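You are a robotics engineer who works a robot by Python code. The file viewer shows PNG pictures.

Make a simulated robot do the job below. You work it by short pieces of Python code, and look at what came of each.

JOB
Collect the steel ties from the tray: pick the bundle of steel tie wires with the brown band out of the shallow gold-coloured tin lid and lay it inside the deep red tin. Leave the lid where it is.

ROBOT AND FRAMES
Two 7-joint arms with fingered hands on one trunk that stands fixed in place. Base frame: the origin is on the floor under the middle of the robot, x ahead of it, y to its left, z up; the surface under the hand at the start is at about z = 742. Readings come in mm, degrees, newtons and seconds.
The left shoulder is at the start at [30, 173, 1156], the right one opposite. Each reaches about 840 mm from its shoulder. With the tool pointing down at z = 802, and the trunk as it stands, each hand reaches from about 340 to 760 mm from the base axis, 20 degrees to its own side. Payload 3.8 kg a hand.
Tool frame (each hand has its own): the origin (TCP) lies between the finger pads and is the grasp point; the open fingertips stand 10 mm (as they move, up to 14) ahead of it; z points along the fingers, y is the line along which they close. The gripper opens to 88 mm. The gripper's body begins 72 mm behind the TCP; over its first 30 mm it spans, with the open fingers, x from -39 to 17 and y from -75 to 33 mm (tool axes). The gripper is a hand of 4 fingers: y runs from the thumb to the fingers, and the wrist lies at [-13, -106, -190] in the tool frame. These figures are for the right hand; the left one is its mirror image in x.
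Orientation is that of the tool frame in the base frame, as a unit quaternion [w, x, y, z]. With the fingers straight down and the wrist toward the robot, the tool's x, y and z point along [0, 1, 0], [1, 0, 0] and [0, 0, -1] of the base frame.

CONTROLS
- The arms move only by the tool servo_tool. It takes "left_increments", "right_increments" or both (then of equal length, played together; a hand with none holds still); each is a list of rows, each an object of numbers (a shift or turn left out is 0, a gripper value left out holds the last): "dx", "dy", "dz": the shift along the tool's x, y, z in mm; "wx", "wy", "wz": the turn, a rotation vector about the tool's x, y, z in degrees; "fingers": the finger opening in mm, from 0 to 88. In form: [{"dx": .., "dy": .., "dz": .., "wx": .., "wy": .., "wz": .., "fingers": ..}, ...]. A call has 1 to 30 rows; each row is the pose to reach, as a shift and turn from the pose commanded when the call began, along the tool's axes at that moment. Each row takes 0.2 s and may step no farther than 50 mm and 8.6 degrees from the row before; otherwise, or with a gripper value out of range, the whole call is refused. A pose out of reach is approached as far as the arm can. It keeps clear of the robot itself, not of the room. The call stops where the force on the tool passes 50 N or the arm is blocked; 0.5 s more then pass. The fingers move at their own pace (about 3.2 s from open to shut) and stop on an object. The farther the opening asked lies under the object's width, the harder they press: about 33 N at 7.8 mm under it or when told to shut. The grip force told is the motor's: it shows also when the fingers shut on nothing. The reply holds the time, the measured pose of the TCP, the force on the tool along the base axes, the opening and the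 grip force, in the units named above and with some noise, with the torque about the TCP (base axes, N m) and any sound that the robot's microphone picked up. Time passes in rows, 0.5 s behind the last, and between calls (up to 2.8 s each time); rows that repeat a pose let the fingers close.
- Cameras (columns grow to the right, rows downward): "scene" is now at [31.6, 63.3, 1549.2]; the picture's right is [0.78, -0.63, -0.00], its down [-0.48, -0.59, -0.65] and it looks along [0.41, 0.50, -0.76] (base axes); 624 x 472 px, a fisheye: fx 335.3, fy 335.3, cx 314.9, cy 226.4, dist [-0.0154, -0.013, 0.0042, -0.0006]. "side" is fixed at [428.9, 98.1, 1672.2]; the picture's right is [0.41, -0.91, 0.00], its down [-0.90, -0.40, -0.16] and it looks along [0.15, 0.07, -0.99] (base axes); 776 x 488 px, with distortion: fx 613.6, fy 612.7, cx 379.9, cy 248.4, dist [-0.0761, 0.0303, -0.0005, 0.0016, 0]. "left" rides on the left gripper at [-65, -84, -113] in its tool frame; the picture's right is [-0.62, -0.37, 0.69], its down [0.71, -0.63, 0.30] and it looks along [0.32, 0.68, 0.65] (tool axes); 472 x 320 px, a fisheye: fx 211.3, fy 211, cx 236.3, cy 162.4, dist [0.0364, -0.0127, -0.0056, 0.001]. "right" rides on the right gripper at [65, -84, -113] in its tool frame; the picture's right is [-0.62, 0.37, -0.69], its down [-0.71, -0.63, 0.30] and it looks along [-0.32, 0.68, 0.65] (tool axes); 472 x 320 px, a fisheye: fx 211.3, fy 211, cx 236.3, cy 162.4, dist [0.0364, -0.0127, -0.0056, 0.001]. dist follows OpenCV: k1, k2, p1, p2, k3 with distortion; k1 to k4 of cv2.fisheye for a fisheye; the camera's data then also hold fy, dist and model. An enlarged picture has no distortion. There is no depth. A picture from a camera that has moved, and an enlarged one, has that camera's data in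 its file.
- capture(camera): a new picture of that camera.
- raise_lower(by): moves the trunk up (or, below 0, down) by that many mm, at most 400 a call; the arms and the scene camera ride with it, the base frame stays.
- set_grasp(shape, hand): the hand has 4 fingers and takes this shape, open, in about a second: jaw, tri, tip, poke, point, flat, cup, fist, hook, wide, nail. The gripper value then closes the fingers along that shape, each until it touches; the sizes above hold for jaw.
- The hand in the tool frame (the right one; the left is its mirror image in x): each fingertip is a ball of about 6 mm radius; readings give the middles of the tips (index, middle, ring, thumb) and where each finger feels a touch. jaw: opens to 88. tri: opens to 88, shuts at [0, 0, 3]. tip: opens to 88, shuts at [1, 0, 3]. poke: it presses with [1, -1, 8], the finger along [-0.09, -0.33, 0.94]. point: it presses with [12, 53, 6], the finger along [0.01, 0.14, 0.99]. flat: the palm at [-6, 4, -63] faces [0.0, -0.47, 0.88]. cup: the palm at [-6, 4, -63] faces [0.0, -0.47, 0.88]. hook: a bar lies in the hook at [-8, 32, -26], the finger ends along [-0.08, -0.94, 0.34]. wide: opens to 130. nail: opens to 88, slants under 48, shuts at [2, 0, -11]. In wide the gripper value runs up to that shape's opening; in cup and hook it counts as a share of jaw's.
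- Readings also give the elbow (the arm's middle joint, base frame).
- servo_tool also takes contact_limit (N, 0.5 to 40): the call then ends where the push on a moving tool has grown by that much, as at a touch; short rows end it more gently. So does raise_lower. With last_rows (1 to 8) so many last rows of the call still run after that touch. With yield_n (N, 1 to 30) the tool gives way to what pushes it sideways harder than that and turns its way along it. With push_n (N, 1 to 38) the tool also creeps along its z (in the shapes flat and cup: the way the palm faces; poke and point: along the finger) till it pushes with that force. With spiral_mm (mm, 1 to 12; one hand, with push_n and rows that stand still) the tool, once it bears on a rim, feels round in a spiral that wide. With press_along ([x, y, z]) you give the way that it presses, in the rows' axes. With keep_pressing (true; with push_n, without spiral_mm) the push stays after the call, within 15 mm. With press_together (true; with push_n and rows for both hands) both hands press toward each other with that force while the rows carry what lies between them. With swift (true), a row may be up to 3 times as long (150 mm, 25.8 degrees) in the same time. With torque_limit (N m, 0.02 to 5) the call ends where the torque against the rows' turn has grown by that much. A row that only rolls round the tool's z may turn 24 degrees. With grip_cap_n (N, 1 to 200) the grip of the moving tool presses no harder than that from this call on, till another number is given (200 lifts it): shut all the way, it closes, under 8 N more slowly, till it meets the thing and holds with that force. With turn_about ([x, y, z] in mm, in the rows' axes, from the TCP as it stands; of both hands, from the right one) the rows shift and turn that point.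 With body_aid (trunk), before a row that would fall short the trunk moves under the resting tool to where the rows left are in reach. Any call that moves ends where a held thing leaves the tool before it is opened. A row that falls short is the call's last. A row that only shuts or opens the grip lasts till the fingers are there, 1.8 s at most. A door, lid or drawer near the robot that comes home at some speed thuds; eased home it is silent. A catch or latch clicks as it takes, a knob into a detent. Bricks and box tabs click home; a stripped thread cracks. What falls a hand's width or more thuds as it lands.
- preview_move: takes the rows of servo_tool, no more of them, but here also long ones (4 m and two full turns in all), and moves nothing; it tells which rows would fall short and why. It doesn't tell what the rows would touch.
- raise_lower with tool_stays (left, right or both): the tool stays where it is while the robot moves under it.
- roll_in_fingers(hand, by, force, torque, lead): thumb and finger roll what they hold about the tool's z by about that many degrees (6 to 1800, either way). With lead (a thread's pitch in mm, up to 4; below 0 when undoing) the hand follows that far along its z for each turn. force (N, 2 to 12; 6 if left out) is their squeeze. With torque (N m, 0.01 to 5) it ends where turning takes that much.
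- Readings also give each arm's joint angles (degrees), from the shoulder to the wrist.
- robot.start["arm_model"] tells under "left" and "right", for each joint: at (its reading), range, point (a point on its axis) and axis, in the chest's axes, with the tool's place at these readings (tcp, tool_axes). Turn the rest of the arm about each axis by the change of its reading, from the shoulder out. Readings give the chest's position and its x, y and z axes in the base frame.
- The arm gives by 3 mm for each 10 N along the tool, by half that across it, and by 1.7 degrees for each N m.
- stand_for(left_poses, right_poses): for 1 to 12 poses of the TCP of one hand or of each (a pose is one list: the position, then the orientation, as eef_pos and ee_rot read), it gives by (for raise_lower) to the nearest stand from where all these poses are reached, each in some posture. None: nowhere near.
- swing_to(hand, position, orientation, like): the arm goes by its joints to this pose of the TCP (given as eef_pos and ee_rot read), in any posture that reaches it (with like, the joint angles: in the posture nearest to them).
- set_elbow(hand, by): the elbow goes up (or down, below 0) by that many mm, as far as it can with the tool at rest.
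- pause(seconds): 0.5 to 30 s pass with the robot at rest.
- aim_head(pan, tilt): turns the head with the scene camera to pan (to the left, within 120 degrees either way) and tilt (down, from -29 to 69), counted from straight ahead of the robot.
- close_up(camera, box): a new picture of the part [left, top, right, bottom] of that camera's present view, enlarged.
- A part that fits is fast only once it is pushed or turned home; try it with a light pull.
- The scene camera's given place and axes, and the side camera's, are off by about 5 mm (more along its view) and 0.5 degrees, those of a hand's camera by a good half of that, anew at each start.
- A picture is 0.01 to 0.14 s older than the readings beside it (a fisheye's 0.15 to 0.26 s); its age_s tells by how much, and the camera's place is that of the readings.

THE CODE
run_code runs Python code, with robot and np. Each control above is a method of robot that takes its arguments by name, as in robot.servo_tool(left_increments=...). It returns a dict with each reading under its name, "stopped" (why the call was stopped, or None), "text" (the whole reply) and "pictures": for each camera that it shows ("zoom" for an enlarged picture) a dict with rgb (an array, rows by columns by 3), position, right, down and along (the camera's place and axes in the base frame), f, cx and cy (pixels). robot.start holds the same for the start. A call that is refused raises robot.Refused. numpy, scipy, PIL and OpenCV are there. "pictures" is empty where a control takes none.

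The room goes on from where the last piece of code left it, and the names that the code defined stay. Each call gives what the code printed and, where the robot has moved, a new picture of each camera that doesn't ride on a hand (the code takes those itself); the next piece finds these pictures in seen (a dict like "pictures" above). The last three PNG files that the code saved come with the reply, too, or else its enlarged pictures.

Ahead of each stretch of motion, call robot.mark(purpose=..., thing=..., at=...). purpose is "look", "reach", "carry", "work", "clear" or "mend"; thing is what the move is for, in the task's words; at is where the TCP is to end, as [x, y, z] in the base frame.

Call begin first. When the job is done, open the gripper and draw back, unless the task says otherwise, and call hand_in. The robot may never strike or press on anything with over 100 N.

Request:
begin()

```text
The code runs in /workdir/runs/start0.
t: 0.0
left_eef_pos: [427.2, 348.4, 1035.2]
left_ee_rot: [0.0, 0.707, 0.707, 0.0]
left_wrist_force: [0.8, -0.3, -0.5]
left_ft_torque: [-0.01, -0.01, 0.01]
left_finger_gap: 87.5
left_grasp_force: 0.1
left_shape: jaw
left_fingertips: [[-4.6, 48.9, 1.8], [9.1, 50.5, 2.6], [21.8, 50.5, 0.1], [0.4, -50.2, 0.3]]
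left_joint angles: [48.6, 10.9, 23.0, 124.2, -27.4, 4.8, -7.8]
left_elbow: [103.3, 337.5, 1428.9]
right_eef_pos: [539.2, -71.3, 1105.5]
right_ee_rot: [0.0, 0.707, 0.707, 0.001]
right_wrist_force: [-0.1, 0.0, 0.3]
right_ft_torque: [-0.02, 0.01, 0.02]
right_finger_gap: 87.7
right_grasp_force: 0.1
right_shape: jaw
right_fingertips: [[5.5, 48.9, 2.2], [-8.6, 50.5, 3.2], [-23.0, 50.3, 0.4], [0.1, -50.3, 0.9]]
right_joint angles: [-55.4, 36.5, -50.6, 104.7, 0.8, 17.6, 11.7]
right_elbow: [169.6, -110.6, 1439.2]
trunk travel left (down, up): [-163.0, 427.0]
chest position: [-0.4, -0.4, 1156.8]
chest axes: [[1.0, 0.0, -0.0002], [0.0, 1.0, -0.0001], [0.0002, 0.0001, 1.0]]
head pan, tilt: [50.9, 49.5]
at 0 s; pictures: scene, side
```

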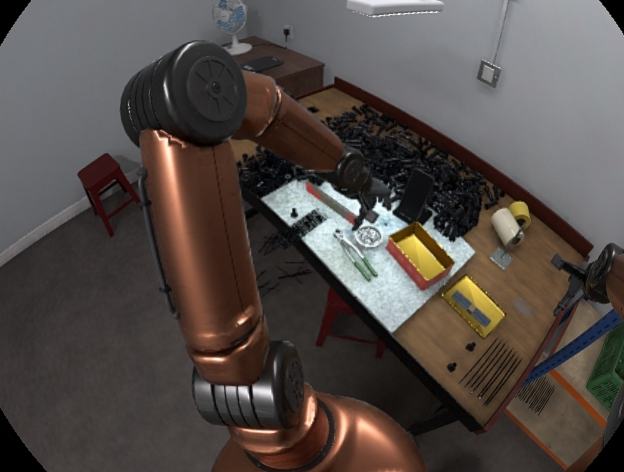

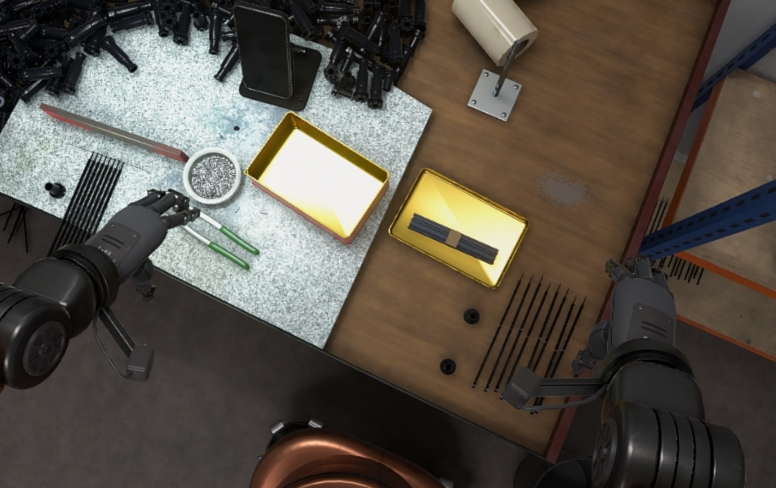

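```python
from PIL import Image
import cv2
print(robot.start.keys())
for k,p in robot.start['pictures'].items():
    print(k,{a:b for a,b in p.items() if a!='rgb'})
z1=robot.close_up(camera='side',box=[380,160,540,300])
z2=robot.close_up(camera='side',box=[235,100,405,255])
z3=robot.close_up(camera='scene',box=[375,210,520,345])
for i,z in enumerate([z1,z2,z3]):
    p=z['pictures']['zoom']
    print({a:b for a,b in p.items() if a!='rgb'},p['rgb'].shape)
    Image.fromarray(p['rgb']).save(f'z{i+1}.png')
print(robot.start['arm_model'])
```

```text
dict_keys(['stopped', 'text', 't', 'left_eef_pos', 'left_ee_rot', 'left_wrist_force', 'left_ft_torque', 'left_finger_gap', 'left_grasp_force', 'left_shape', 'left_fingertips', 'left_joint angles', 'left_elbow', 'right_eef_pos', 'right_ee_rot', 'right_wrist_force', 'right_ft_torque', 'right_finger_gap', 'right_grasp_force', 'right_shape', 'right_fingertips', 'right_joint angles', 'right_elbow', 'trunk travel left (down, up)', 'chest position', 'chest axes', 'head pan, tilt', 'pictures', 'arm_model'])
scene {'position': array([  31.6,   63.3, 1549.2]), 'right': array([ 7.763e-01, -6.304e-01, -1.000e-04]), 'down': array([-0.4798, -0.5907, -0.6488]), 'along': array([ 0.4089,  0.5037, -0.761 ]), 'f': 335.3, 'cx': 314.9, 'cy': 226.4, 'fy': 335.3, 'dist': array([-0.0154, -0.013 ,  0.0042, -0.0006]), 'model': 'fisheye', 'age_s': 0.245}
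right {'position': array([ 454.9,   -6.2, 1218.1]), 'right': array([ 0.369 , -0.6205,  0.692 ]), 'down': array([-0.63  , -0.7144, -0.3046]), 'along': array([ 0.6833, -0.3236, -0.6546]), 'f': 211.3, 'cx': 236.3, 'cy': 162.4, 'fy': 211.0, 'dist': array([ 0.0364, -0.0127, -0.0056,  0.001 ]), 'model': 'fisheye', 'age_s': 0.178}
left {'position': array([ 345.2,  282.1, 1147.2]), 'right': array([-0.3693, -0.6199, -0.6923]), 'down': array([-0.6298,  0.7148, -0.304 ]), 'along': array([ 0.6833,  0.3238, -0.6544]), 'f': 211.3, 'cx': 236.3, 'cy': 162.4, 'fy': 211.0, 'dist': array([ 0.0364, -0.0127, -0.0056,  0.001 ]), 'model': 'fisheye', 'age_s': 0.221}
side {'position': array([ 428.9,   98.1, 1672.2]), 'right': array([ 0.4078, -0.9131,  0.    ]), 'down': array([-0.9008, -0.4024, -0.1632]), 'along': array([ 0.149 ,  0.0666, -0.9866]), 'f': 613.6, 'cx': 379.9, 'cy': 248.4, 'fy': 612.7, 'dist': array([-0.0761,  0.0303, -0.0005,  0.0016,  0.    ]), 'model': 'radial', 'age_s': 0.108}
{'position': array([ 428.9,   98.1, 1672.2]), 'right': array([ 0.4078, -0.9131,  0.    ]), 'down': array([-0.9008, -0.4024, -0.1632]), 'along': array([ 0.149 ,  0.0666, -0.9866]), 'f': 2121.8, 'cx': 109.6, 'cy': 307.6, 'age_s': 0.108} (487, 776, 3)
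{'position': array([ 428.9,   98.1, 1672.2]), 'right': array([ 0.4078, -0.9131,  0.    ]), 'down': array([-0.9008, -0.4024, -0.1632]), 'along': array([ 0.149 ,  0.0666, -0.9866]), 'f': 1910.4, 'cx': 576.5, 'cy': 466.6, 'age_s': 0.108} (487, 776, 3)
{'position': array([  31.6,   63.3, 1549.2]), 'right': array([ 7.763e-01, -6.304e-01, -1.000e-04]), 'down': array([-0.4798, -0.5907, -0.6488]), 'along': array([ 0.4089,  0.5037, -0.761 ]), 'f': 1096.3, 'cx': -199.0, 'cy': 105.1, 'age_s': 0.245} (624, 624, 3)
{'left': {'at': [48.58, 10.94, 23.02, 124.22, -27.44, 4.83, -7.8], 'range': [[-129.0, 129.0], [-84.0, 118.0], [-147.0, 147.0], [2.0, 147.0], [-164.0, 164.0], [-115.0, 115.0], [-172.0, 172.0]], 'point': [[29.8, 119.1, -148.3], [29.7, 173.3, 0.3], [41.8, 218.8, 84.8], [101.8, 336.8, 271.0], [186.7, 358.3, 219.5], [321.5, 360.6, 68.7], [363.7, 360.6, 12.8]], 'axis': [[-0.0002, 0.3428, 0.9394], [-0.7499, 0.6215, -0.227], [-0.1253, -0.4702, -0.8736], [-0.4361, 0.817, -0.3772], [-0.6664, -0.0115, 0.7455], [-0.1083, 0.9908, -0.0816], [-0.602, -0.0001, 0.7985]], 'slides': [False, False, False, False, False, False, False], 'tcp': [427.5, 348.1, -121.1], 'tool_axes': [[0.0, 1.0, 0.0001], [1.0, 0.0, 0.0002], [0.0002, 0.0001, -1.0]]}, 'right': {'at': [-55.43, 36.5, -50.57, 104.68, 0.8, 17.6, 11.73], 'range': [[-129.0, 129.0], [-84.0, 118.0], [-147.0, 147.0], [2.0, 147.0], [-164.0, 164.0], [-115.0, 115.0], [-172.0, 172.0]], 'point': [[29.8, -119.3, -148.3], [29.7, -173.6, 0.3], [62.3, -155.7, 89.5], [171.3, -110.2, 285.1], [268.4, -96.9, 258.0], [432.3, -84.3, 140.1], [474.5, -84.2, 84.2]], 'axis': [[0.0002, 0.343, -0.9393], [-0.8235, 0.533, 0.1944], [0.3373, 0.1843, 0.9232], [-0.1705, 0.9764, -0.1326], [0.8102, 0.0623, -0.5829], [-0.1627, 0.9792, -0.1215], [0.6019, 0.001, -0.7986]], 'slides':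 [False, False, False, False, False, False, False], 'tcp': [538.3, -71.4, -49.7], 'tool_axes': [[-0.0003, 1.0, 0.001], [1.0, 0.0003, 0.0001], [0.0001, 0.001, -1.0]]}}
at 0 s; pictures: z1.png, z2.png, z3.png
```

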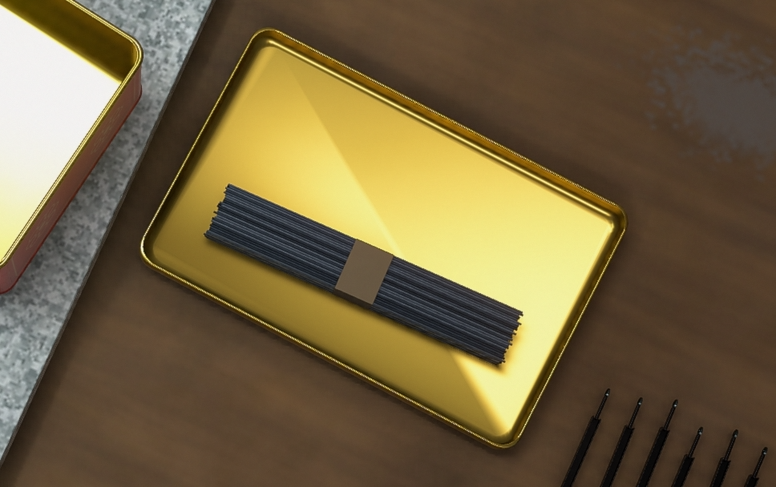

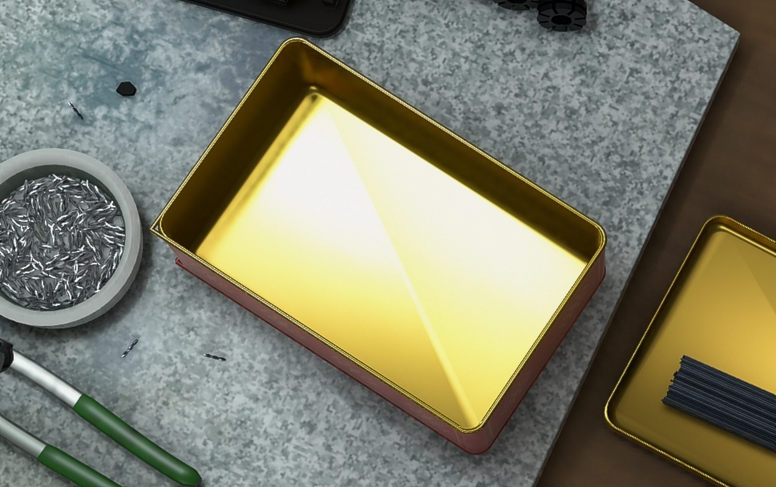

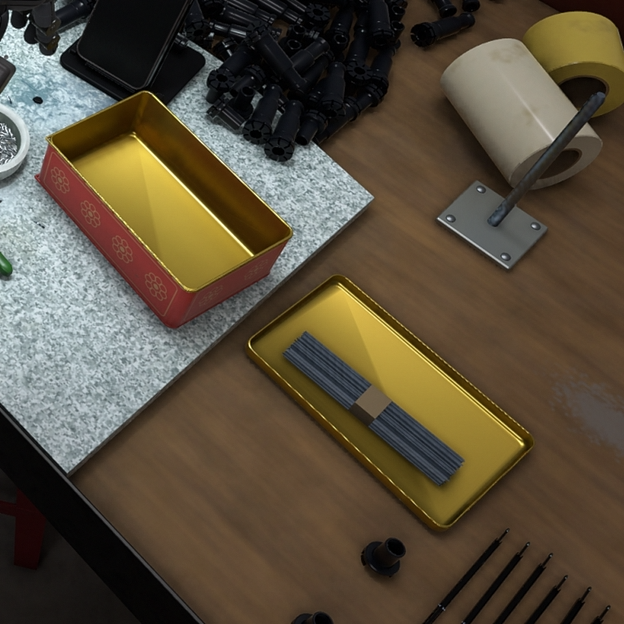

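```python
def ray(p,u,v):
    if p.get('model')=='fisheye':
        K=np.array([[p['f'],0,p['cx']],[0,p['fy'],p['cy']],[0,0,1]])
        x,y=cv2.fisheye.undistortPoints(np.array([[[u,v]]],float),K,np.array(p['dist'],float))[0,0]
    elif p.get('model')=='radial':
        K=np.array([[p['f'],0,p['cx']],[0,p['fy'],p['cy']],[0,0,1]])
        x,y=cv2.undistortPoints(np.array([[[u,v]]],float),K,np.array(p['dist'],float))[0,0]
    else:
        x,y=(u-p['cx'])/p['f'],(v-p['cy'])/p['f']
    d=p['right']*x+p['down']*y+p['along']
    return np.array(p['position'],float),d/np.linalg.norm(d)
def onz(p,u,v,z):
    o,d=ray(p,u,v); return o+d*(z-o[2])/d[2]
def tri(*rs):
    A=np.zeros((3,3));b=np.zeros(3)
    for o,d in rs:
        M=np.eye(3)-np.outer(d,d);A+=M;b+=M@o
    X=np.linalg.solve(A,b)
    return X,[round(float(np.linalg.norm(np.cross(X-o,d))),1) for o,d in rs]
np.set_printoptions(precision=1,suppress=True)
P1,P2,P3=[z['pictures']['zoom'] for z in (z1,z2,z3)]
for n,a,b in [('lid FL',(P1,264,29),(P3,338,275)),('lid FR',(P1,627,217),(P3,535,441)),('lid NR',(P1,510,448),(P3,442,529)),('lid NL',(P1,140,255),(P3,247,345)),
 ('band FL',(P1,357,238),(P3,372,385)),('band FR',(P1,394,255),(P3,391,401)),('band NR',(P1,374,304),(P3,375,418)),('band NL',(P1,336,288),(P3,356,402)),
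 ('tin FL',(P2,293,38),(P3,147,91)),('tin FR',(P2,606,234),(P3,293,234)),('tin NR',(P2,474,433),(P3,190,292)),('tin NL',(P2,151,229),(P3,47,138)),
 ('slab corner',(P2,739,33),(P3,374,198))]:
    print(n,*tri(ray(*a),ray(*b)))
z4=robot.close_up(camera='side',box=[395,200,515,280])
z5=robot.close_up(camera='scene',box=[440,275,510,340])
z6=robot.close_up(camera='scene',box=[382,217,460,295])
for i,z in enumerate([z4,z5,z6]):
    p=z['pictures']['zoom']
    Image.fromarray(p['rgb']).save(f'z{i+4}.png')
```

```text
lid FL [721.6 156.7 718.3] [6.3, 6.3]
lid FR [706.2 -29.4 722.6] [7.1, 7.1]
lid NR [586.6 -20.5 721.9] [7.5, 7.5]
lid NL [599.4 165.4 722.8] [5.9, 5.9]
band FL [646.2  78.8 725.8] [6.4, 6.4]
band FR [645.7  60.9 725.9] [6.9, 6.9]
band NR [620.6  60.7 729.2] [7.1, 7.1]
band NL [620.3  78.5 729.7] [6.4, 6.4]
tin FL [698.8 374.6 788.2] [4.3, 4.3]
tin FR [671.4 196.3 785.3] [5.1, 5.1]
tin NR [556.2 213.6 790.9] [5.6, 5.6]
tin NL [583.5 393.6 791.7] [3.8, 3.8]
slab corner [816.7 183.8 722. ] [5.4, 5.4]
at 0 s; pictures: z4.png, z5.png, z6.png
```

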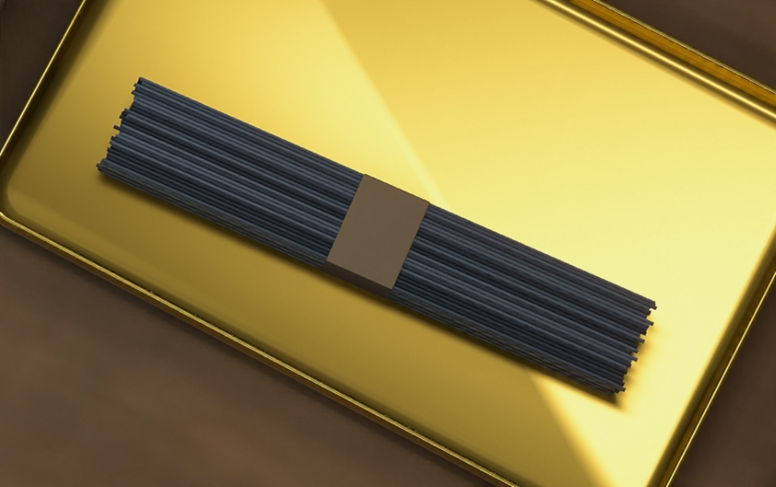

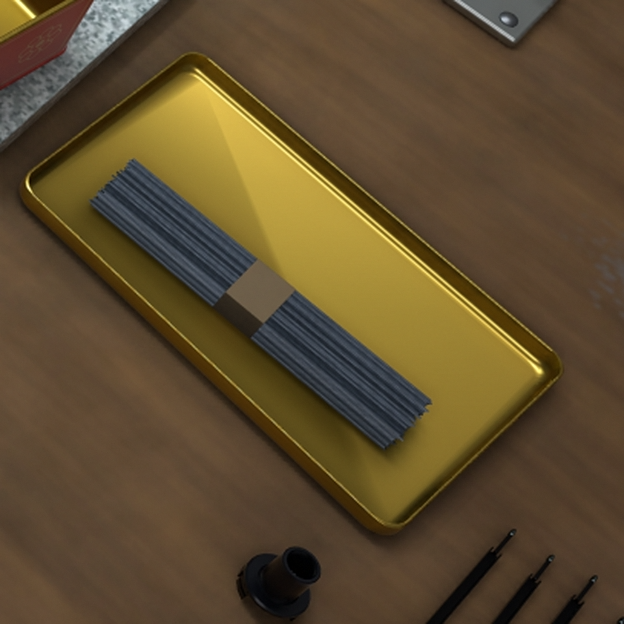

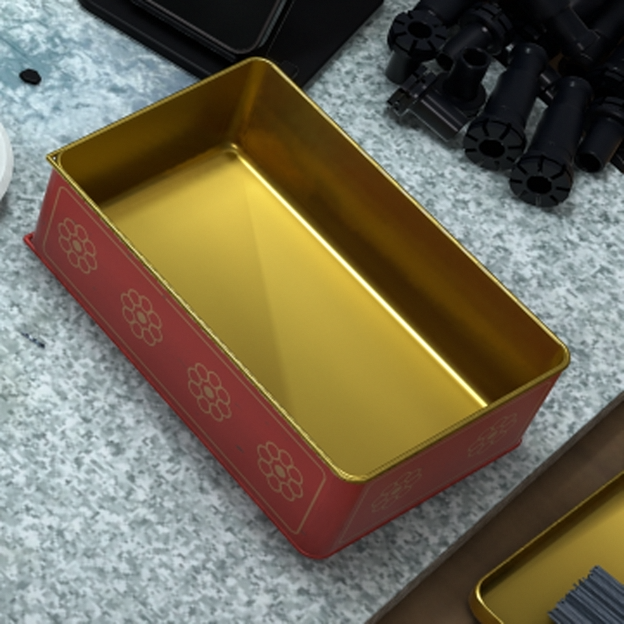

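```python
L0=robot.capture(camera='left')['pictures']['left']
R0=robot.capture(camera='right')['pictures']['right']
Image.fromarray(L0['rgb']).resize((944,640),Image.LANCZOS).save('l0.png')
Image.fromarray(R0['rgb']).resize((944,640),Image.LANCZOS).save('r0.png')
```

```text
at 0 s; pictures: l0.png, r0.png
```

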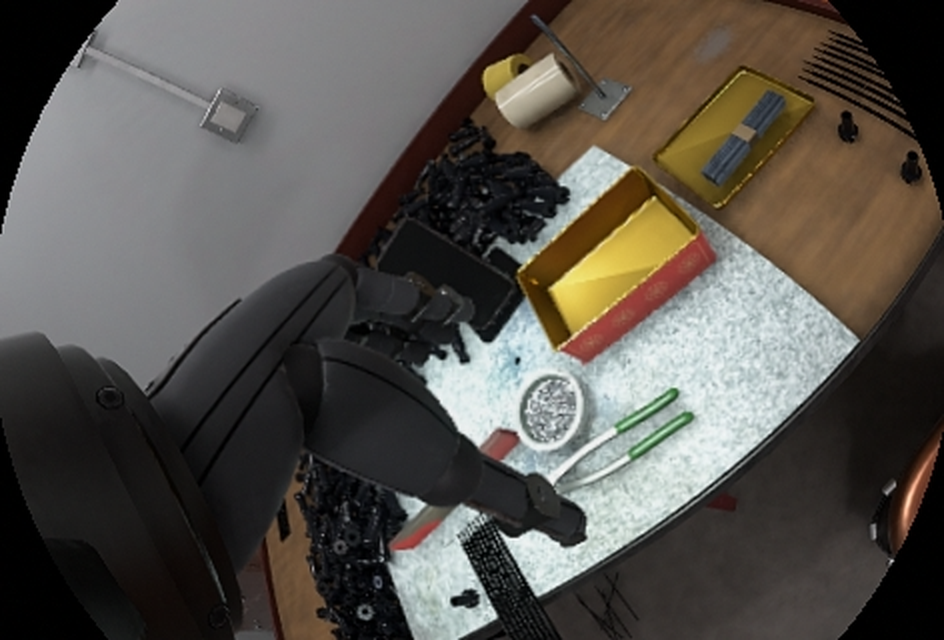

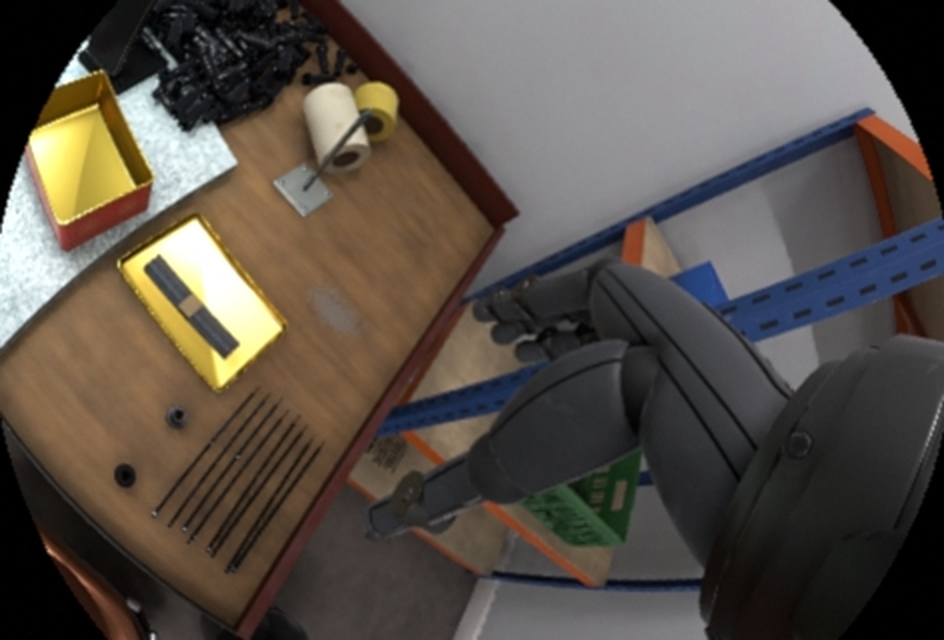

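```python
P4,P5,P6=[z['pictures']['zoom'] for z in (z4,z5,z6)]
PL1=robot.close_up(camera='left',box=[320,25,415,110])['pictures']['zoom']
PR1=robot.close_up(camera='right',box=[50,100,150,200])['pictures']['zoom']
PL2=robot.close_up(camera='left',box=[250,68,368,188])['pictures']['zoom']
for n,p in [('a',PL1),('b',PR1),('c',PL2)]:
    print({a:b for a,b in p.items() if a!='rgb'},p['rgb'].shape)
    Image.fromarray(p['rgb']).save(n+'.png')
```

```text
{'position': array([ 345.2,  282.1, 1147.2]), 'right': array([-0.4, -0.6, -0.7]), 'down': array([-0.6,  0.7, -0.3]), 'along': array([ 0.7,  0.3, -0.7]), 'f': 496.9, 'cx': -210.8, 'cy': 564.6, 'age_s': 0.221} (472, 472, 3)
{'position': array([ 454.9,   -6.2, 1218.1]), 'right': array([ 0.4, -0.6,  0.7]), 'down': array([-0.6, -0.7, -0.3]), 'along': array([ 0.7, -0.3, -0.7]), 'f': 593.1, 'cx': 727.3, 'cy': 286.4, 'age_s': 0.178} (472, 472, 3)
{'position': array([ 345.2,  282.1, 1147.2]), 'right': array([-0.4, -0.6, -0.7]), 'down': array([-0.6,  0.7, -0.3]), 'along': array([ 0.7,  0.3, -0.7]), 'f': 674.3, 'cx': -44.1, 'cy': 374.3, 'age_s': 0.221} (472, 472, 3)
at 0 s; pictures: a.png, b.png, c.png
```

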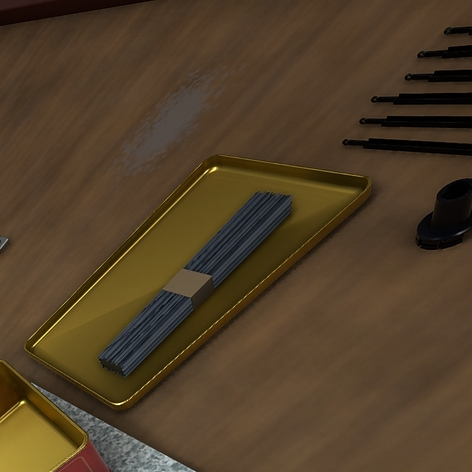

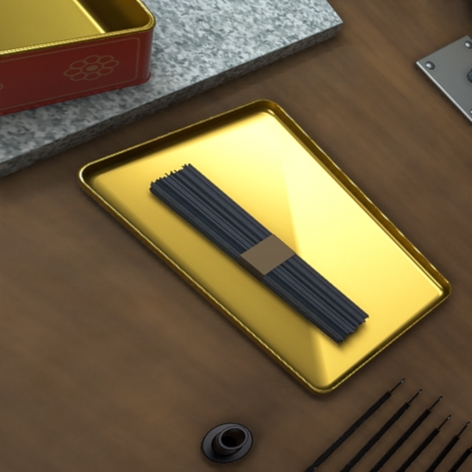

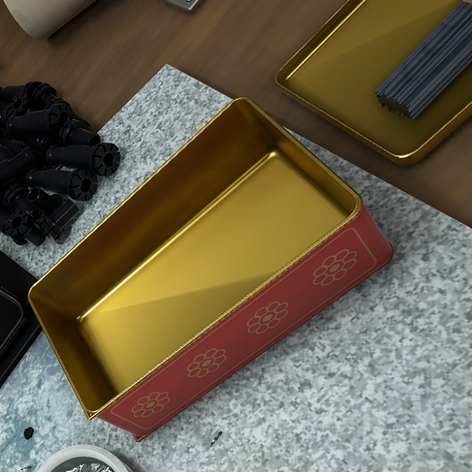

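```python
from scipy.optimize import least_squares
from scipy.spatial.transform import Rotation as Ro
camof={id(P1):'side',id(P2):'side',id(P4):'side',id(P3):'scene',id(P5):'scene',id(P6):'scene',id(PL1):'left',id(PL2):'left',id(PR1):'right'}
obs={
'lidFL':[(P1,264,29),(P5,191,53),(PL1,25,347),(PR1,267,100),(PL2,276,78)],
'lidFR':[(P1,627,217),(P5,563,365),(PL1,213,155),(PR1,451,288)],
'lidNR':[(P1,510,447),(P5,391,526),(PL1,371,178),(PR1,322,391)],
'lidNL':[(P1,140,254),(P5,20,185),(PL1,121,406),(PR1,79,174),(PL2,406,158)],
'bFL':[(P4,365,174),(P5,258,260),(PL1,162,289),(PR1,273,235)],
'bFR':[(P4,430,202),(P5,295,291),(PL1,183,269),(PR1,295,253)],
'bNR':[(P4,394,289),(P5,264,323),(PL1,211,276),(PR1,264,274)],
'bNL':[(P4,328,260),(P5,226,292),(PL1,190,297),(PR1,241,256)],
'tFL':[(P2,293,38),(P6,258,57),(PL2,28,292)],
'tFR':[(P2,606,234),(P6,570,358),(PL2,241,97),(PR1,155,22)],
'tNR':[(P2,474,433),(P6,349,481),(PL2,362,204)],
'tNL':[(P2,151,229),(P6,47,158),(PL2,89,420)],
'tNLbot':[(P2,175,262),(P6,23,239),(PL2,137,441)],
'tFLin':[(P2,314,92),(P6,233,150),(PL2,80,320)],
'slab':[(P2,739,33),(P3,374,198),(PL2,167,64),(PR1,342,24)],
}
cams=['side','scene','left','right']
sig={'side':(5,0.5),'scene':(5,0.5),'left':(2.7,0.28),'right':(2.7,0.28)}
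def corr(p,c):
    Rm=np.array([p['right'],p['down'],p['along']]).T
    R2=Rm@Ro.from_rotvec(np.radians(c[3:])).as_matrix()
    q=dict(p);q['position']=p['position']+Rm@c[:3];q['right'],q['down'],q['along']=R2.T
    return q
def proj(p,X):
    d=np.asarray(X,float)-p['position']
    return np.array([p['cx']+p['f']*(d@p['right'])/(d@p['along']),p['cy']+p['f']*(d@p['down'])/(d@p['along'])])
def BA(obs):
    names=list(obs)
    X0=np.array([tri(*[ray(*o) for o in obs[n]])[0] for n in names])
    def res(v):
        C=v[:24].reshape(4,6);X=v[24:].reshape(-1,3);r=[]
        for i,c in enumerate(cams):
            s=sig[c]; r+=list(C[i,:3]/(np.array([.7,.7,1.2])*s[0]))+list(C[i,3:]/(s[1]*.7))
        cache={}
        for n,x in zip(names,X):
            for p,u,w in obs[n]:
                if id(p) not in cache: cache[id(p)]=corr(p,C[cams.index(camof[id(p)])])
                r+=list((proj(cache[id(p)],x)-[u,w])/(1.0 if n[0] in 'bs' else 2.0))
        return np.array(r)
    s=least_squares(res,np.r_[np.zeros(24),X0.ravel()])
    cov=np.linalg.inv(s.jac.T@s.jac);sd=np.sqrt(np.diag(cov))[24:].reshape(-1,3)
    C=dict(zip(cams,s.x[:24].reshape(4,6)));X=dict(zip(names,s.x[24:].reshape(-1,3)))
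    print('cost',s.cost,len(s.fun)-len(s.x))
    for c in cams: print(c,np.round(C[c],2).tolist())
    for n,e in zip(names,sd): print(n,X[n],e)
    return C,X
C,X=BA(obs)
```

```text
cost 17.71870667859351 69
side [-2.29, 0.1, 4.62, -0.08, -0.19, -0.06]
scene [4.82, -0.56, -6.61, 0.11, 0.23, -0.49]
left [-0.24, 1.06, 1.9, -0.04, -0.0, 0.03]
right [0.49, 0.65, -1.31, -0.12, 0.06, 0.11]
lidFL [706.1 153.8 755.2] [3.8 1.8 4.9]
lidFR [692.6 -25.7 758.2] [3.7 2.2 5. ]
lidNR [578.2 -17.1 758.6] [2.8 2.1 4.8]
lidNL [591.3 161.8 753.3] [2.9 1.8 4.7]
bFL [634.9  78.  760.3] [3.1 1.8 4.6]
bFR [635.   60.5 759.9] [3.1 1.8 4.6]
bNR [611.1  60.5 761.1] [3.  1.8 4.6]
bNL [611.2  77.9 760.7] [3.  1.8 4.6]
tFL [685.4 364.5 819.1] [3.8 2.6 4.8]
tFR [658.4 191.8 819.4] [3.3 1.8 4.2]
tNR [548.9 209.1 819.6] [2.7 1.7 4.3]
tNL [576.1 384.4 816.7] [3.1 2.7 4.9]
tNLbot [575.2 384.1 762.8] [3.3 2.8 5.5]
tFLin [680.9 359.1 765.4] [4.  2.6 5.4]
slab [796.3 179.3 761.2] [4.4 1.9 4.9]
at 0 s; pictures: none, as the robot has not moved
```

```python
Q={k:corr(p,C[camof[id(p)]]) for k,p in dict(P1=P1,P2=P2,P3=P3,P4=P4,P5=P5,P6=P6,PL1=PL1,PL2=PL2,PR1=PR1).items()}
def below(p,Xt,u,v):
    o,d=ray(p,u,v)
    return tri((o,d),(np.array(Xt),np.array([0,0,1.])))
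print('band bottom',below(Q['P5'],X['bNL'],214,307),below(Q['P5'],X['bNR'],251,338),below(Q['PL1'],X['bNL'],194,309),below(Q['PL1'],X['bNR'],215,288))
for n,uv in dict(FL=(139,77),NL=(99,163),FR=(657,303),NR=(624,389)).items(): print(n,onz(Q['P4'],*uv,759))
def Rq(q): return Ro.from_quat([q[1],q[2],q[3],q[0]])
def qR(r): x=r.as_quat(); return [x[3],x[0],x[1],x[2]]
Rd=Ro.from_matrix(np.array([[0,1,0],[1,0,0],[0,0,-1.]]).T)
def yaw(a): return Ro.from_euler('z',a,degrees=True)*Rd
def rows(p0,r0,poses):
    out=[]
    for pose in poses:
        p,r=pose[:2]
        d=r0.inv().apply(np.array(p,float)-p0); w=np.degrees((r0.inv()*r).as_rotvec())
        row=dict(dx=float(d[0]),dy=float(d[1]),dz=float(d[2]),wx=float(w[0]),wy=float(w[1]),wz=float(w[2]))
        if len(pose)>2 and pose[2] is not None: row['fingers']=float(pose[2])
        out.append(row)
    return out
cp=np.array(robot.start['left_eef_pos'],float); cr=Rq(robot.start['left_ee_rot'])
print(robot.preview_move(left_increments=rows(cp,cr,[([623,69,830],yaw(0)),([623,69,755],yaw(0)),([623,69,880],yaw(0)),([617,288,880],yaw(-9)),([617,288,770],yaw(-9)),([600,288,950],yaw(-9))]))['text'])
hz=robot.close_up(camera='scene',box=[325,145,405,240])['pictures']['zoom']
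Image.fromarray(hz['rgb']).save('h.png')
hz2=robot.close_up(camera='scene',box=[535,235,624,325])['pictures']['zoom']
Image.fromarray(hz2['rgb']).save('h2.png')
```

```text
band bottom (array([611.2,  77.8, 747.4]), [0.1, 0.1]) (array([611.1,  60.3, 747.5]), [0.1, 0.1]) (array([611.1,  77.8, 746.6]), [0.1, 0.1]) (array([611. ,  60.3, 746.9]), [0.2, 0.2])
FL [634.8 139.3 759. ]
NL [610.7 139.6 759. ]
FR [634.7  -0.5 759. ]
NR [611.6  -1.2 759. ]
every row is in reach
left fingertips at the last pose, as now bent (base frame): [[648.0, 275.0, 948.0], [651.0, 289.0, 947.0], [654.0, 303.0, 950.0], [551.0, 296.0, 949.0]]
at 0 s; pictures: scene, side, h.png, h2.png
```

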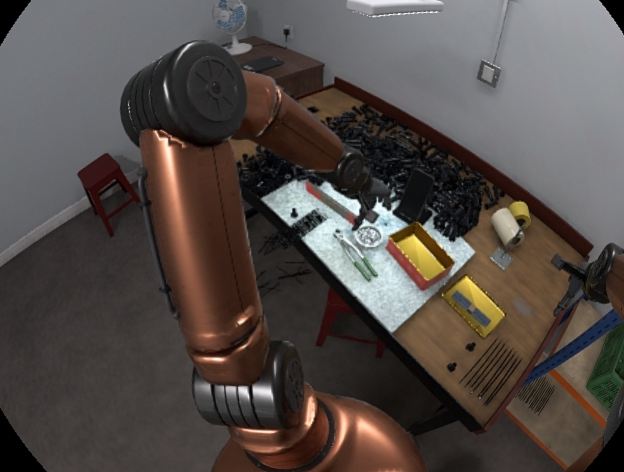

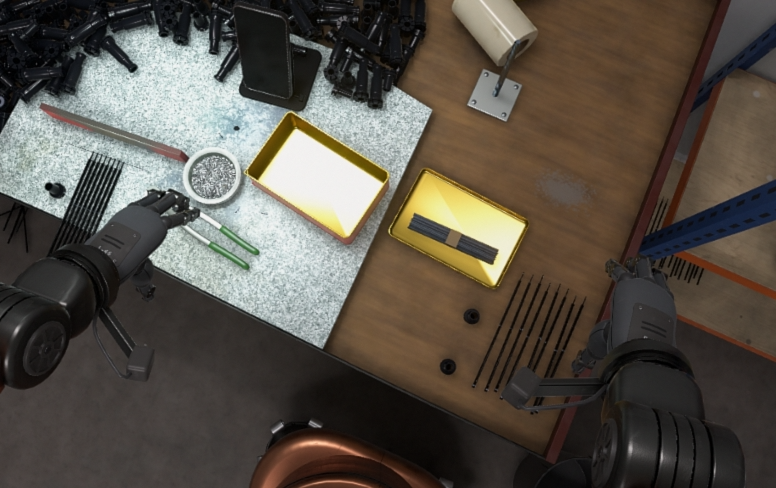

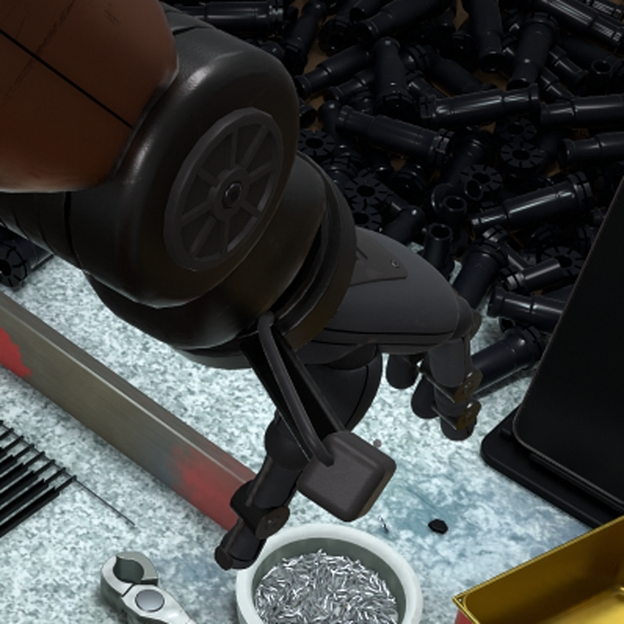

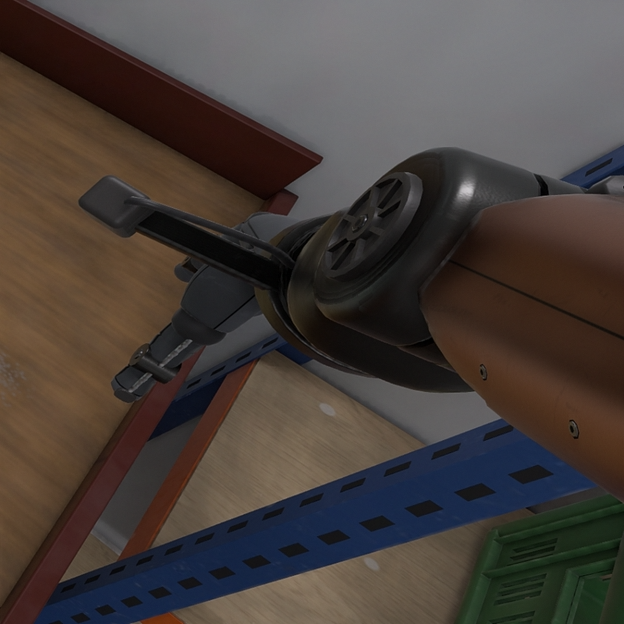

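```python
from math import comb
def bez(ctrl,n,ease=True):
    ctrl=np.array(ctrl,float);m=len(ctrl)-1
    T=np.linspace(0,1,600)
    B=sum(np.outer(comb(m,i)*T**i*(1-T)**(m-i),ctrl[i]) for i in range(m+1))
    s=np.r_[0,np.cumsum(np.linalg.norm(np.diff(B,axis=0),axis=1))];s/=s[-1]
    u=np.arange(1,n+1)/n
    e=(1-np.cos(np.pi*u))/2 if ease else u
    return np.array([np.interp(e,s,B[:,k]) for k in range(3)]).T,e
def show(r):
    print('stopped',r['stopped'])
    print('\n'.join(l for l in r['text'].splitlines() if not l.startswith(('right','chest','head','trunk'))))
pre=np.array([625,69,805.])
pts,e=bez([cp,[540,190,1000],[625,69,930],pre],16)
print(np.linalg.norm(np.diff(np.vstack([cp,pts]),axis=0),axis=1))
robot.mark(purpose='reach',thing='bundle of steel tie wires',at=[625,69,755])
r=robot.servo_tool(left_increments=rows(cp,cr,[(p,yaw(0),39) for p in pts]))
cp=pre.copy();cr=yaw(0)
show(r)
L1=robot.capture(camera='left')['pictures']['left']
Image.fromarray(L1['rgb']).resize((944,640),Image.LANCZOS).save('l1.png')
```

```text
[ 4.3 12.7 20.6 27.7 33.8 38.5 41.8 43.5 43.4 41.8 38.5 33.7 27.7 20.6
 12.7  4.3]
stopped None
t: 3.6
left_eef_pos: [626.9, 69.5, 805.5]
left_ee_rot: [0.0, 0.707, 0.707, 0.0]
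left_wrist_force: [0.7, -0.5, -0.4]
left_ft_torque: [-0.01, -0.03, -0.02]
left_finger_gap: 39.3
left_grasp_force: 0.1
left_shape: jaw
left_fingertips: [[-5.6, 24.9, 2.4], [8.9, 25.5, 2.1], [23.5, 26.1, 0.0], [0.6, -26.7, 2.3]]
left_joint angles: [-23.4, 78.2, -31.3, 78.9, -6.5, -5.2, 24.6]
left_elbow: [334.2, 86.7, 1228.5]
left joints allow a turn about the tool's z of: [80.0, -80.0]
at 4 s; pictures: scene, side, l1.png
```

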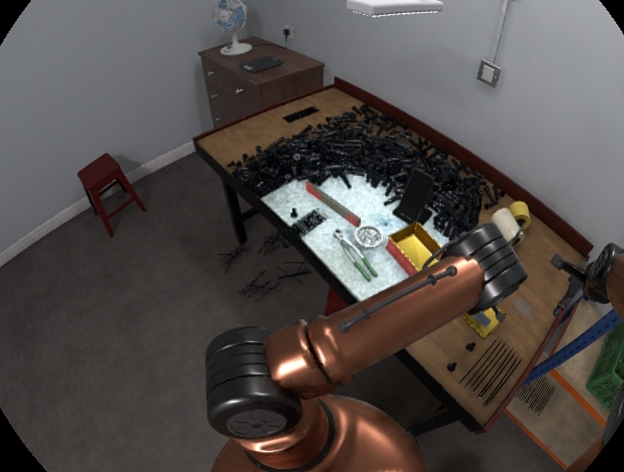

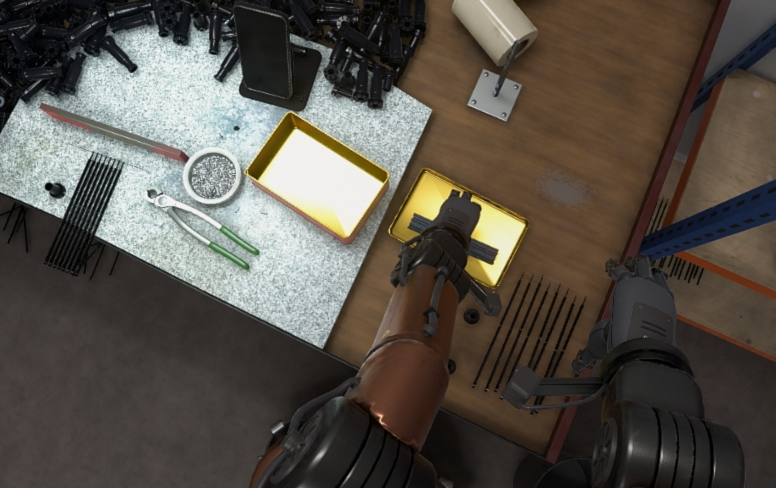

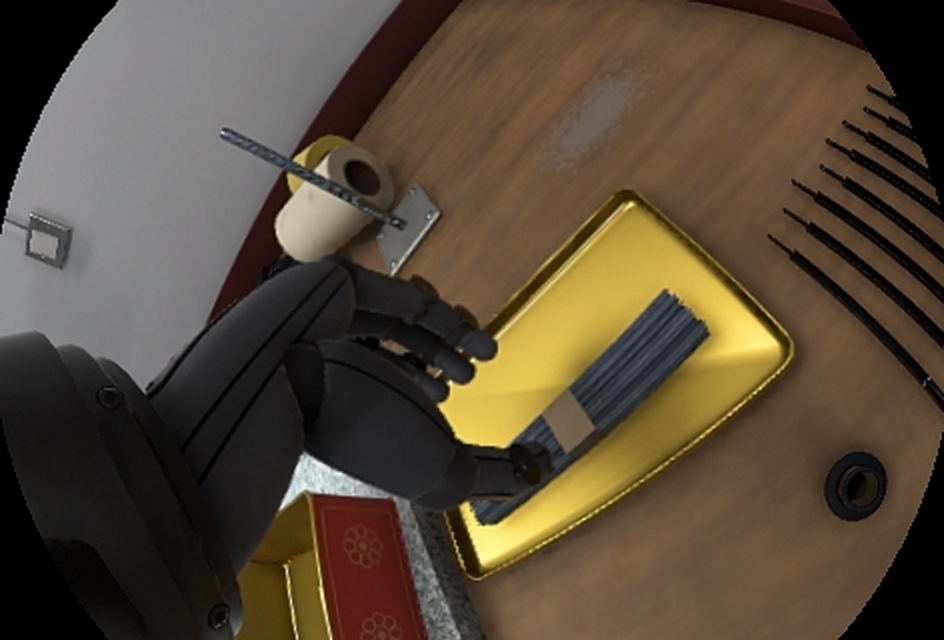

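```python
rr=robot.close_up(camera='left',box=[255,180,315,240]);PL3=rr['pictures']['zoom']
print(rr['text'])
PL4=robot.close_up(camera='left',box=[205,88,410,298])['pictures']['zoom']
for n,p in [('a',PL3),('b',PL4)]:
    print({a:b for a,b in p.items() if a!='rgb'},p['rgb'].shape)
    Image.fromarray(p['rgb']).resize((944,944),Image.LANCZOS).save(n+'.png')
```

```text
7.04 times; it has an f, cx and cy of its own
{'position': array([541.8,   5.2, 916.2]), 'right': array([-0.4, -0.6, -0.7]), 'down': array([-0.6,  0.7, -0.3]), 'along': array([ 0.7,  0.3, -0.7]), 'f': 1486.8, 'cx': -132.8, 'cy': -124.7, 'age_s': 0.222} (472, 472, 3)
{'position': array([541.8,   5.2, 916.2]), 'right': array([-0.4, -0.6, -0.7]), 'down': array([-0.6,  0.7, -0.3]), 'along': array([ 0.7,  0.3, -0.7]), 'f': 317.3, 'cx': 57.6, 'cy': 150.6, 'age_s': 0.222} (472, 472, 3)
at 4 s; pictures: a.png, b.png
```

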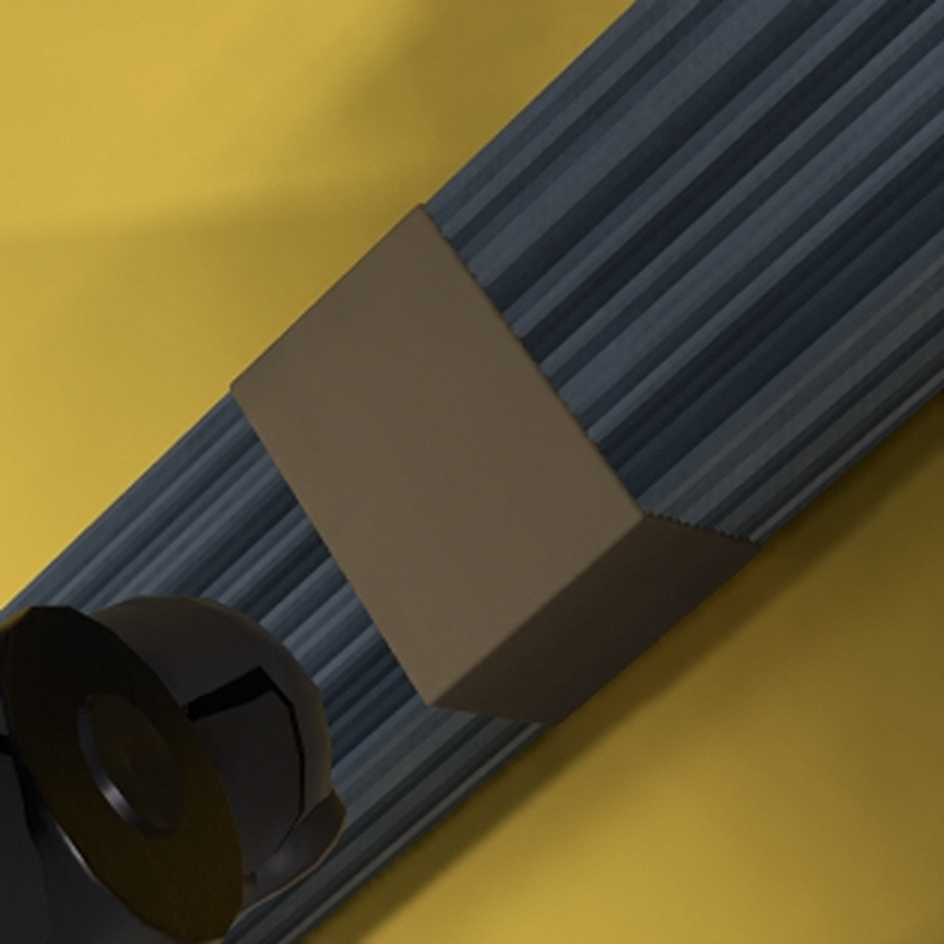

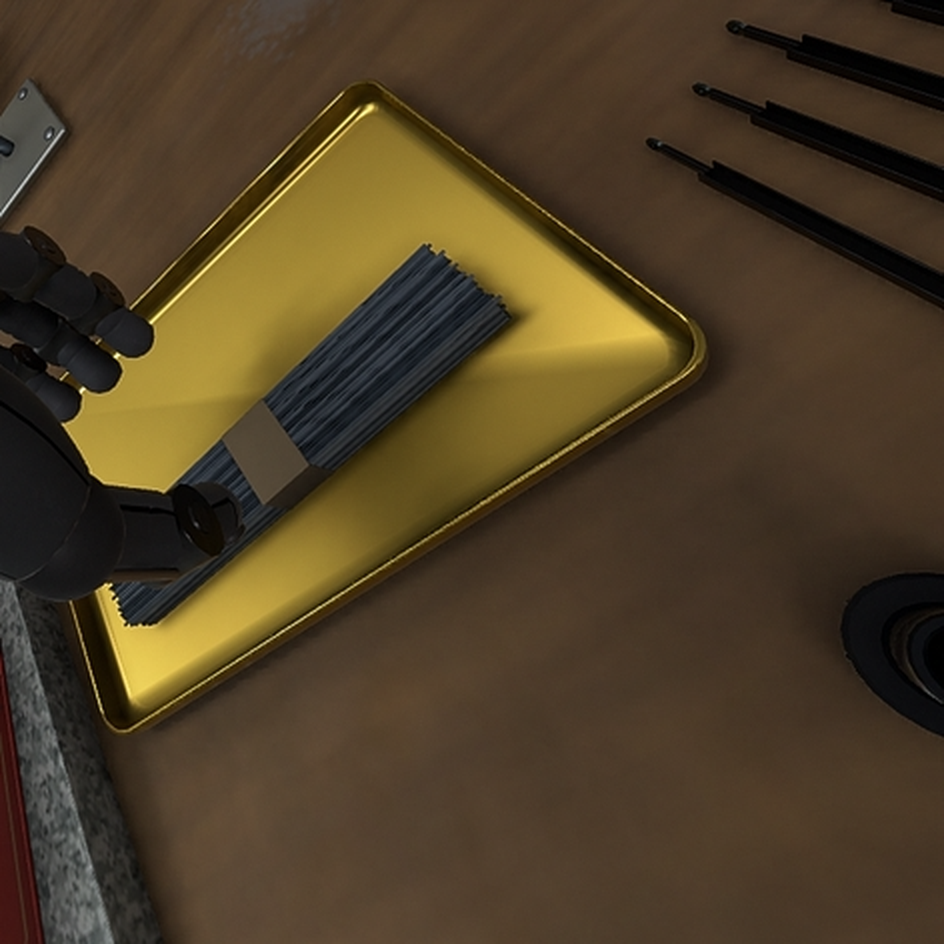

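```python
camof[id(PL3)]='left';camof[id(PL4)]='left'
h=lambda u,v:((u+.5)/2-.5,(v+.5)/2-.5)
obs['bFL'].append((PL3,*h(230,387)));obs['bFR'].append((PL3,*h(423,203)));obs['bNR'].append((PL3,*h(645,514)));obs['bNL'].append((PL3,*h(428,707)))
obs['bNRb']=[(PL3,*h(762,545)),(P5,251,338),(PL1,215,288)]
obs['bNLb']=[(PL3,*h(555,726)),(P5,214,307),(PL1,194,309)]
obs['lidFR'].append((PL4,*h(363,82)));obs['lidNR'].append((PL4,*h(701,345)));obs['lidNL'].append((PL4,*h(116,731)))
C,X=BA(obs)
cc=robot.capture(camera='left');print(cc.keys(),cc['text'],cc['pictures']['left']['position'],L1['position'])
q4=corr(PL4,C['left'])
for base in (np.array(r['left_eef_pos']),pre,np.array([623.8,71.5,804.2])):
    print([ (proj(q4,base+cr.apply(t))*2+.5).round().tolist() for t in r['left_fingertips']])
```

```text
cost 25.129866608198242 89
side [-2.33, 0.25, 3.85, -0.09, -0.23, 0.01]
scene [4.51, -0.5, -8.47, 0.15, 0.16, -0.27]
left [-0.81, 0.54, 2.41, -0.22, 0.07, 0.3]
right [-0.13, 1.1, -1.0, -0.19, 0.03, 0.1]
lidFL [706.6 154.3 751.7] [2.2 1.7 2.7]
lidFR [693.2 -26.1 753.2] [2.2 1.6 2.8]
lidNR [578.6 -17.2 754.4] [1.9 1.6 2.7]
lidNL [591.5 162.5 750. ] [1.9 1.7 2.2]
bFL [635.   78.2 756.9] [1.8 1.6 2.1]
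bFR [635.1  60.7 756.5] [1.9 1.5 2.1]
bNR [611.2  60.6 757.1] [1.8 1.5 2.1]
bNL [611.1  78.2 757.1] [1.8 1.6 2.1]
tFL [685.7 365.5 817.2] [2.6 2.  3.2]
tFR [658.6 192.4 816.8] [2.  1.7 2.3]
tNR [548.7 209.9 817.4] [2.  1.6 2.5]
tNL [575.9 385.6 815.4] [2.4 2.  3.3]
tNLbot [575.1 385.5 760.9] [2.5 2.1 3.6]
tFLin [681.2 360.3 763.1] [2.7 2.  3.5]
slab [797.2 179.9 757.6] [2.2 1.7 2.5]
bNRb [610.9  60.4 743.7] [1.8 1.6 2.2]
bNLb [610.9  77.9 743.4] [1.8 1.6 2.1]
dict_keys(['stopped', 'text', 'taken', 'pictures']) taken [541.8   5.2 916.2] [541.8   5.2 916.2]
[[124.0, 324.0], [89.0, 361.0], [50.0, 394.0], [199.0, 507.0]]
[[129.0, 328.0], [93.0, 365.0], [55.0, 398.0], [206.0, 513.0]]
[[127.0, 339.0], [92.0, 375.0], [53.0, 408.0], [203.0, 526.0]]
at 4 s; pictures: none, as the robot has not moved
```

```python
g=np.array([623,67.5,753.0])
robot.mark(purpose='reach',thing='bundle of steel tie wires',at=g.tolist())
pts,e=bez([cp,[623,67.5,790],g],11,ease=False)
r=robot.servo_tool(left_increments=rows(cp,cr,[(p,cr) for p in pts]),contact_limit=4)
show(r)
cp=g.copy() if r['stopped'] is None else np.array(r['left_eef_pos'],float)
p=robot.close_up(camera='left',box=[190,135,320,265])['pictures']['zoom']
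Image.fromarray(p['rgb']).resize((944,944),Image.LANCZOS).save('a.png')
```

```text
stopped stopped in row 11 (left hand): the force on the tool changed by as much as was asked; the commanded pose now lies on the row's line, as far along as the tool got
t: 6.6
left_eef_pos: [624.0, 66.6, 753.4]
left_ee_rot: [0.0, 0.707, 0.707, 0.0]
left_wrist_force: [-0.4, -0.9, 1.5]
left_ft_torque: [0.0, 0.05, -0.02]
left_finger_gap: 39.6
left_grasp_force: 0.0
left_shape: jaw
left_fingertips: [[-5.6, 24.9, 2.4], [8.9, 25.5, 2.1], [23.5, 26.1, 0.0], [-0.2, -27.6, 1.7]]
left_touch: [[-8.5, 26.6, 9.5], -, -, [-2.3, -30.2, 10.1]]
left_joint angles: [-21.2, 86.0, -31.8, 72.9, -4.7, -7.1, 25.2]
left_elbow: [340.0, 77.3, 1180.0]
left joints allow a turn about the tool's z of: [70.0, -70.0]
stopped in row 11 (left hand): the force on the tool changed by as much as was asked; the commanded pose now lies on the row's line, as far along as the tool got
at 7 s; pictures: scene, side, a.png
```

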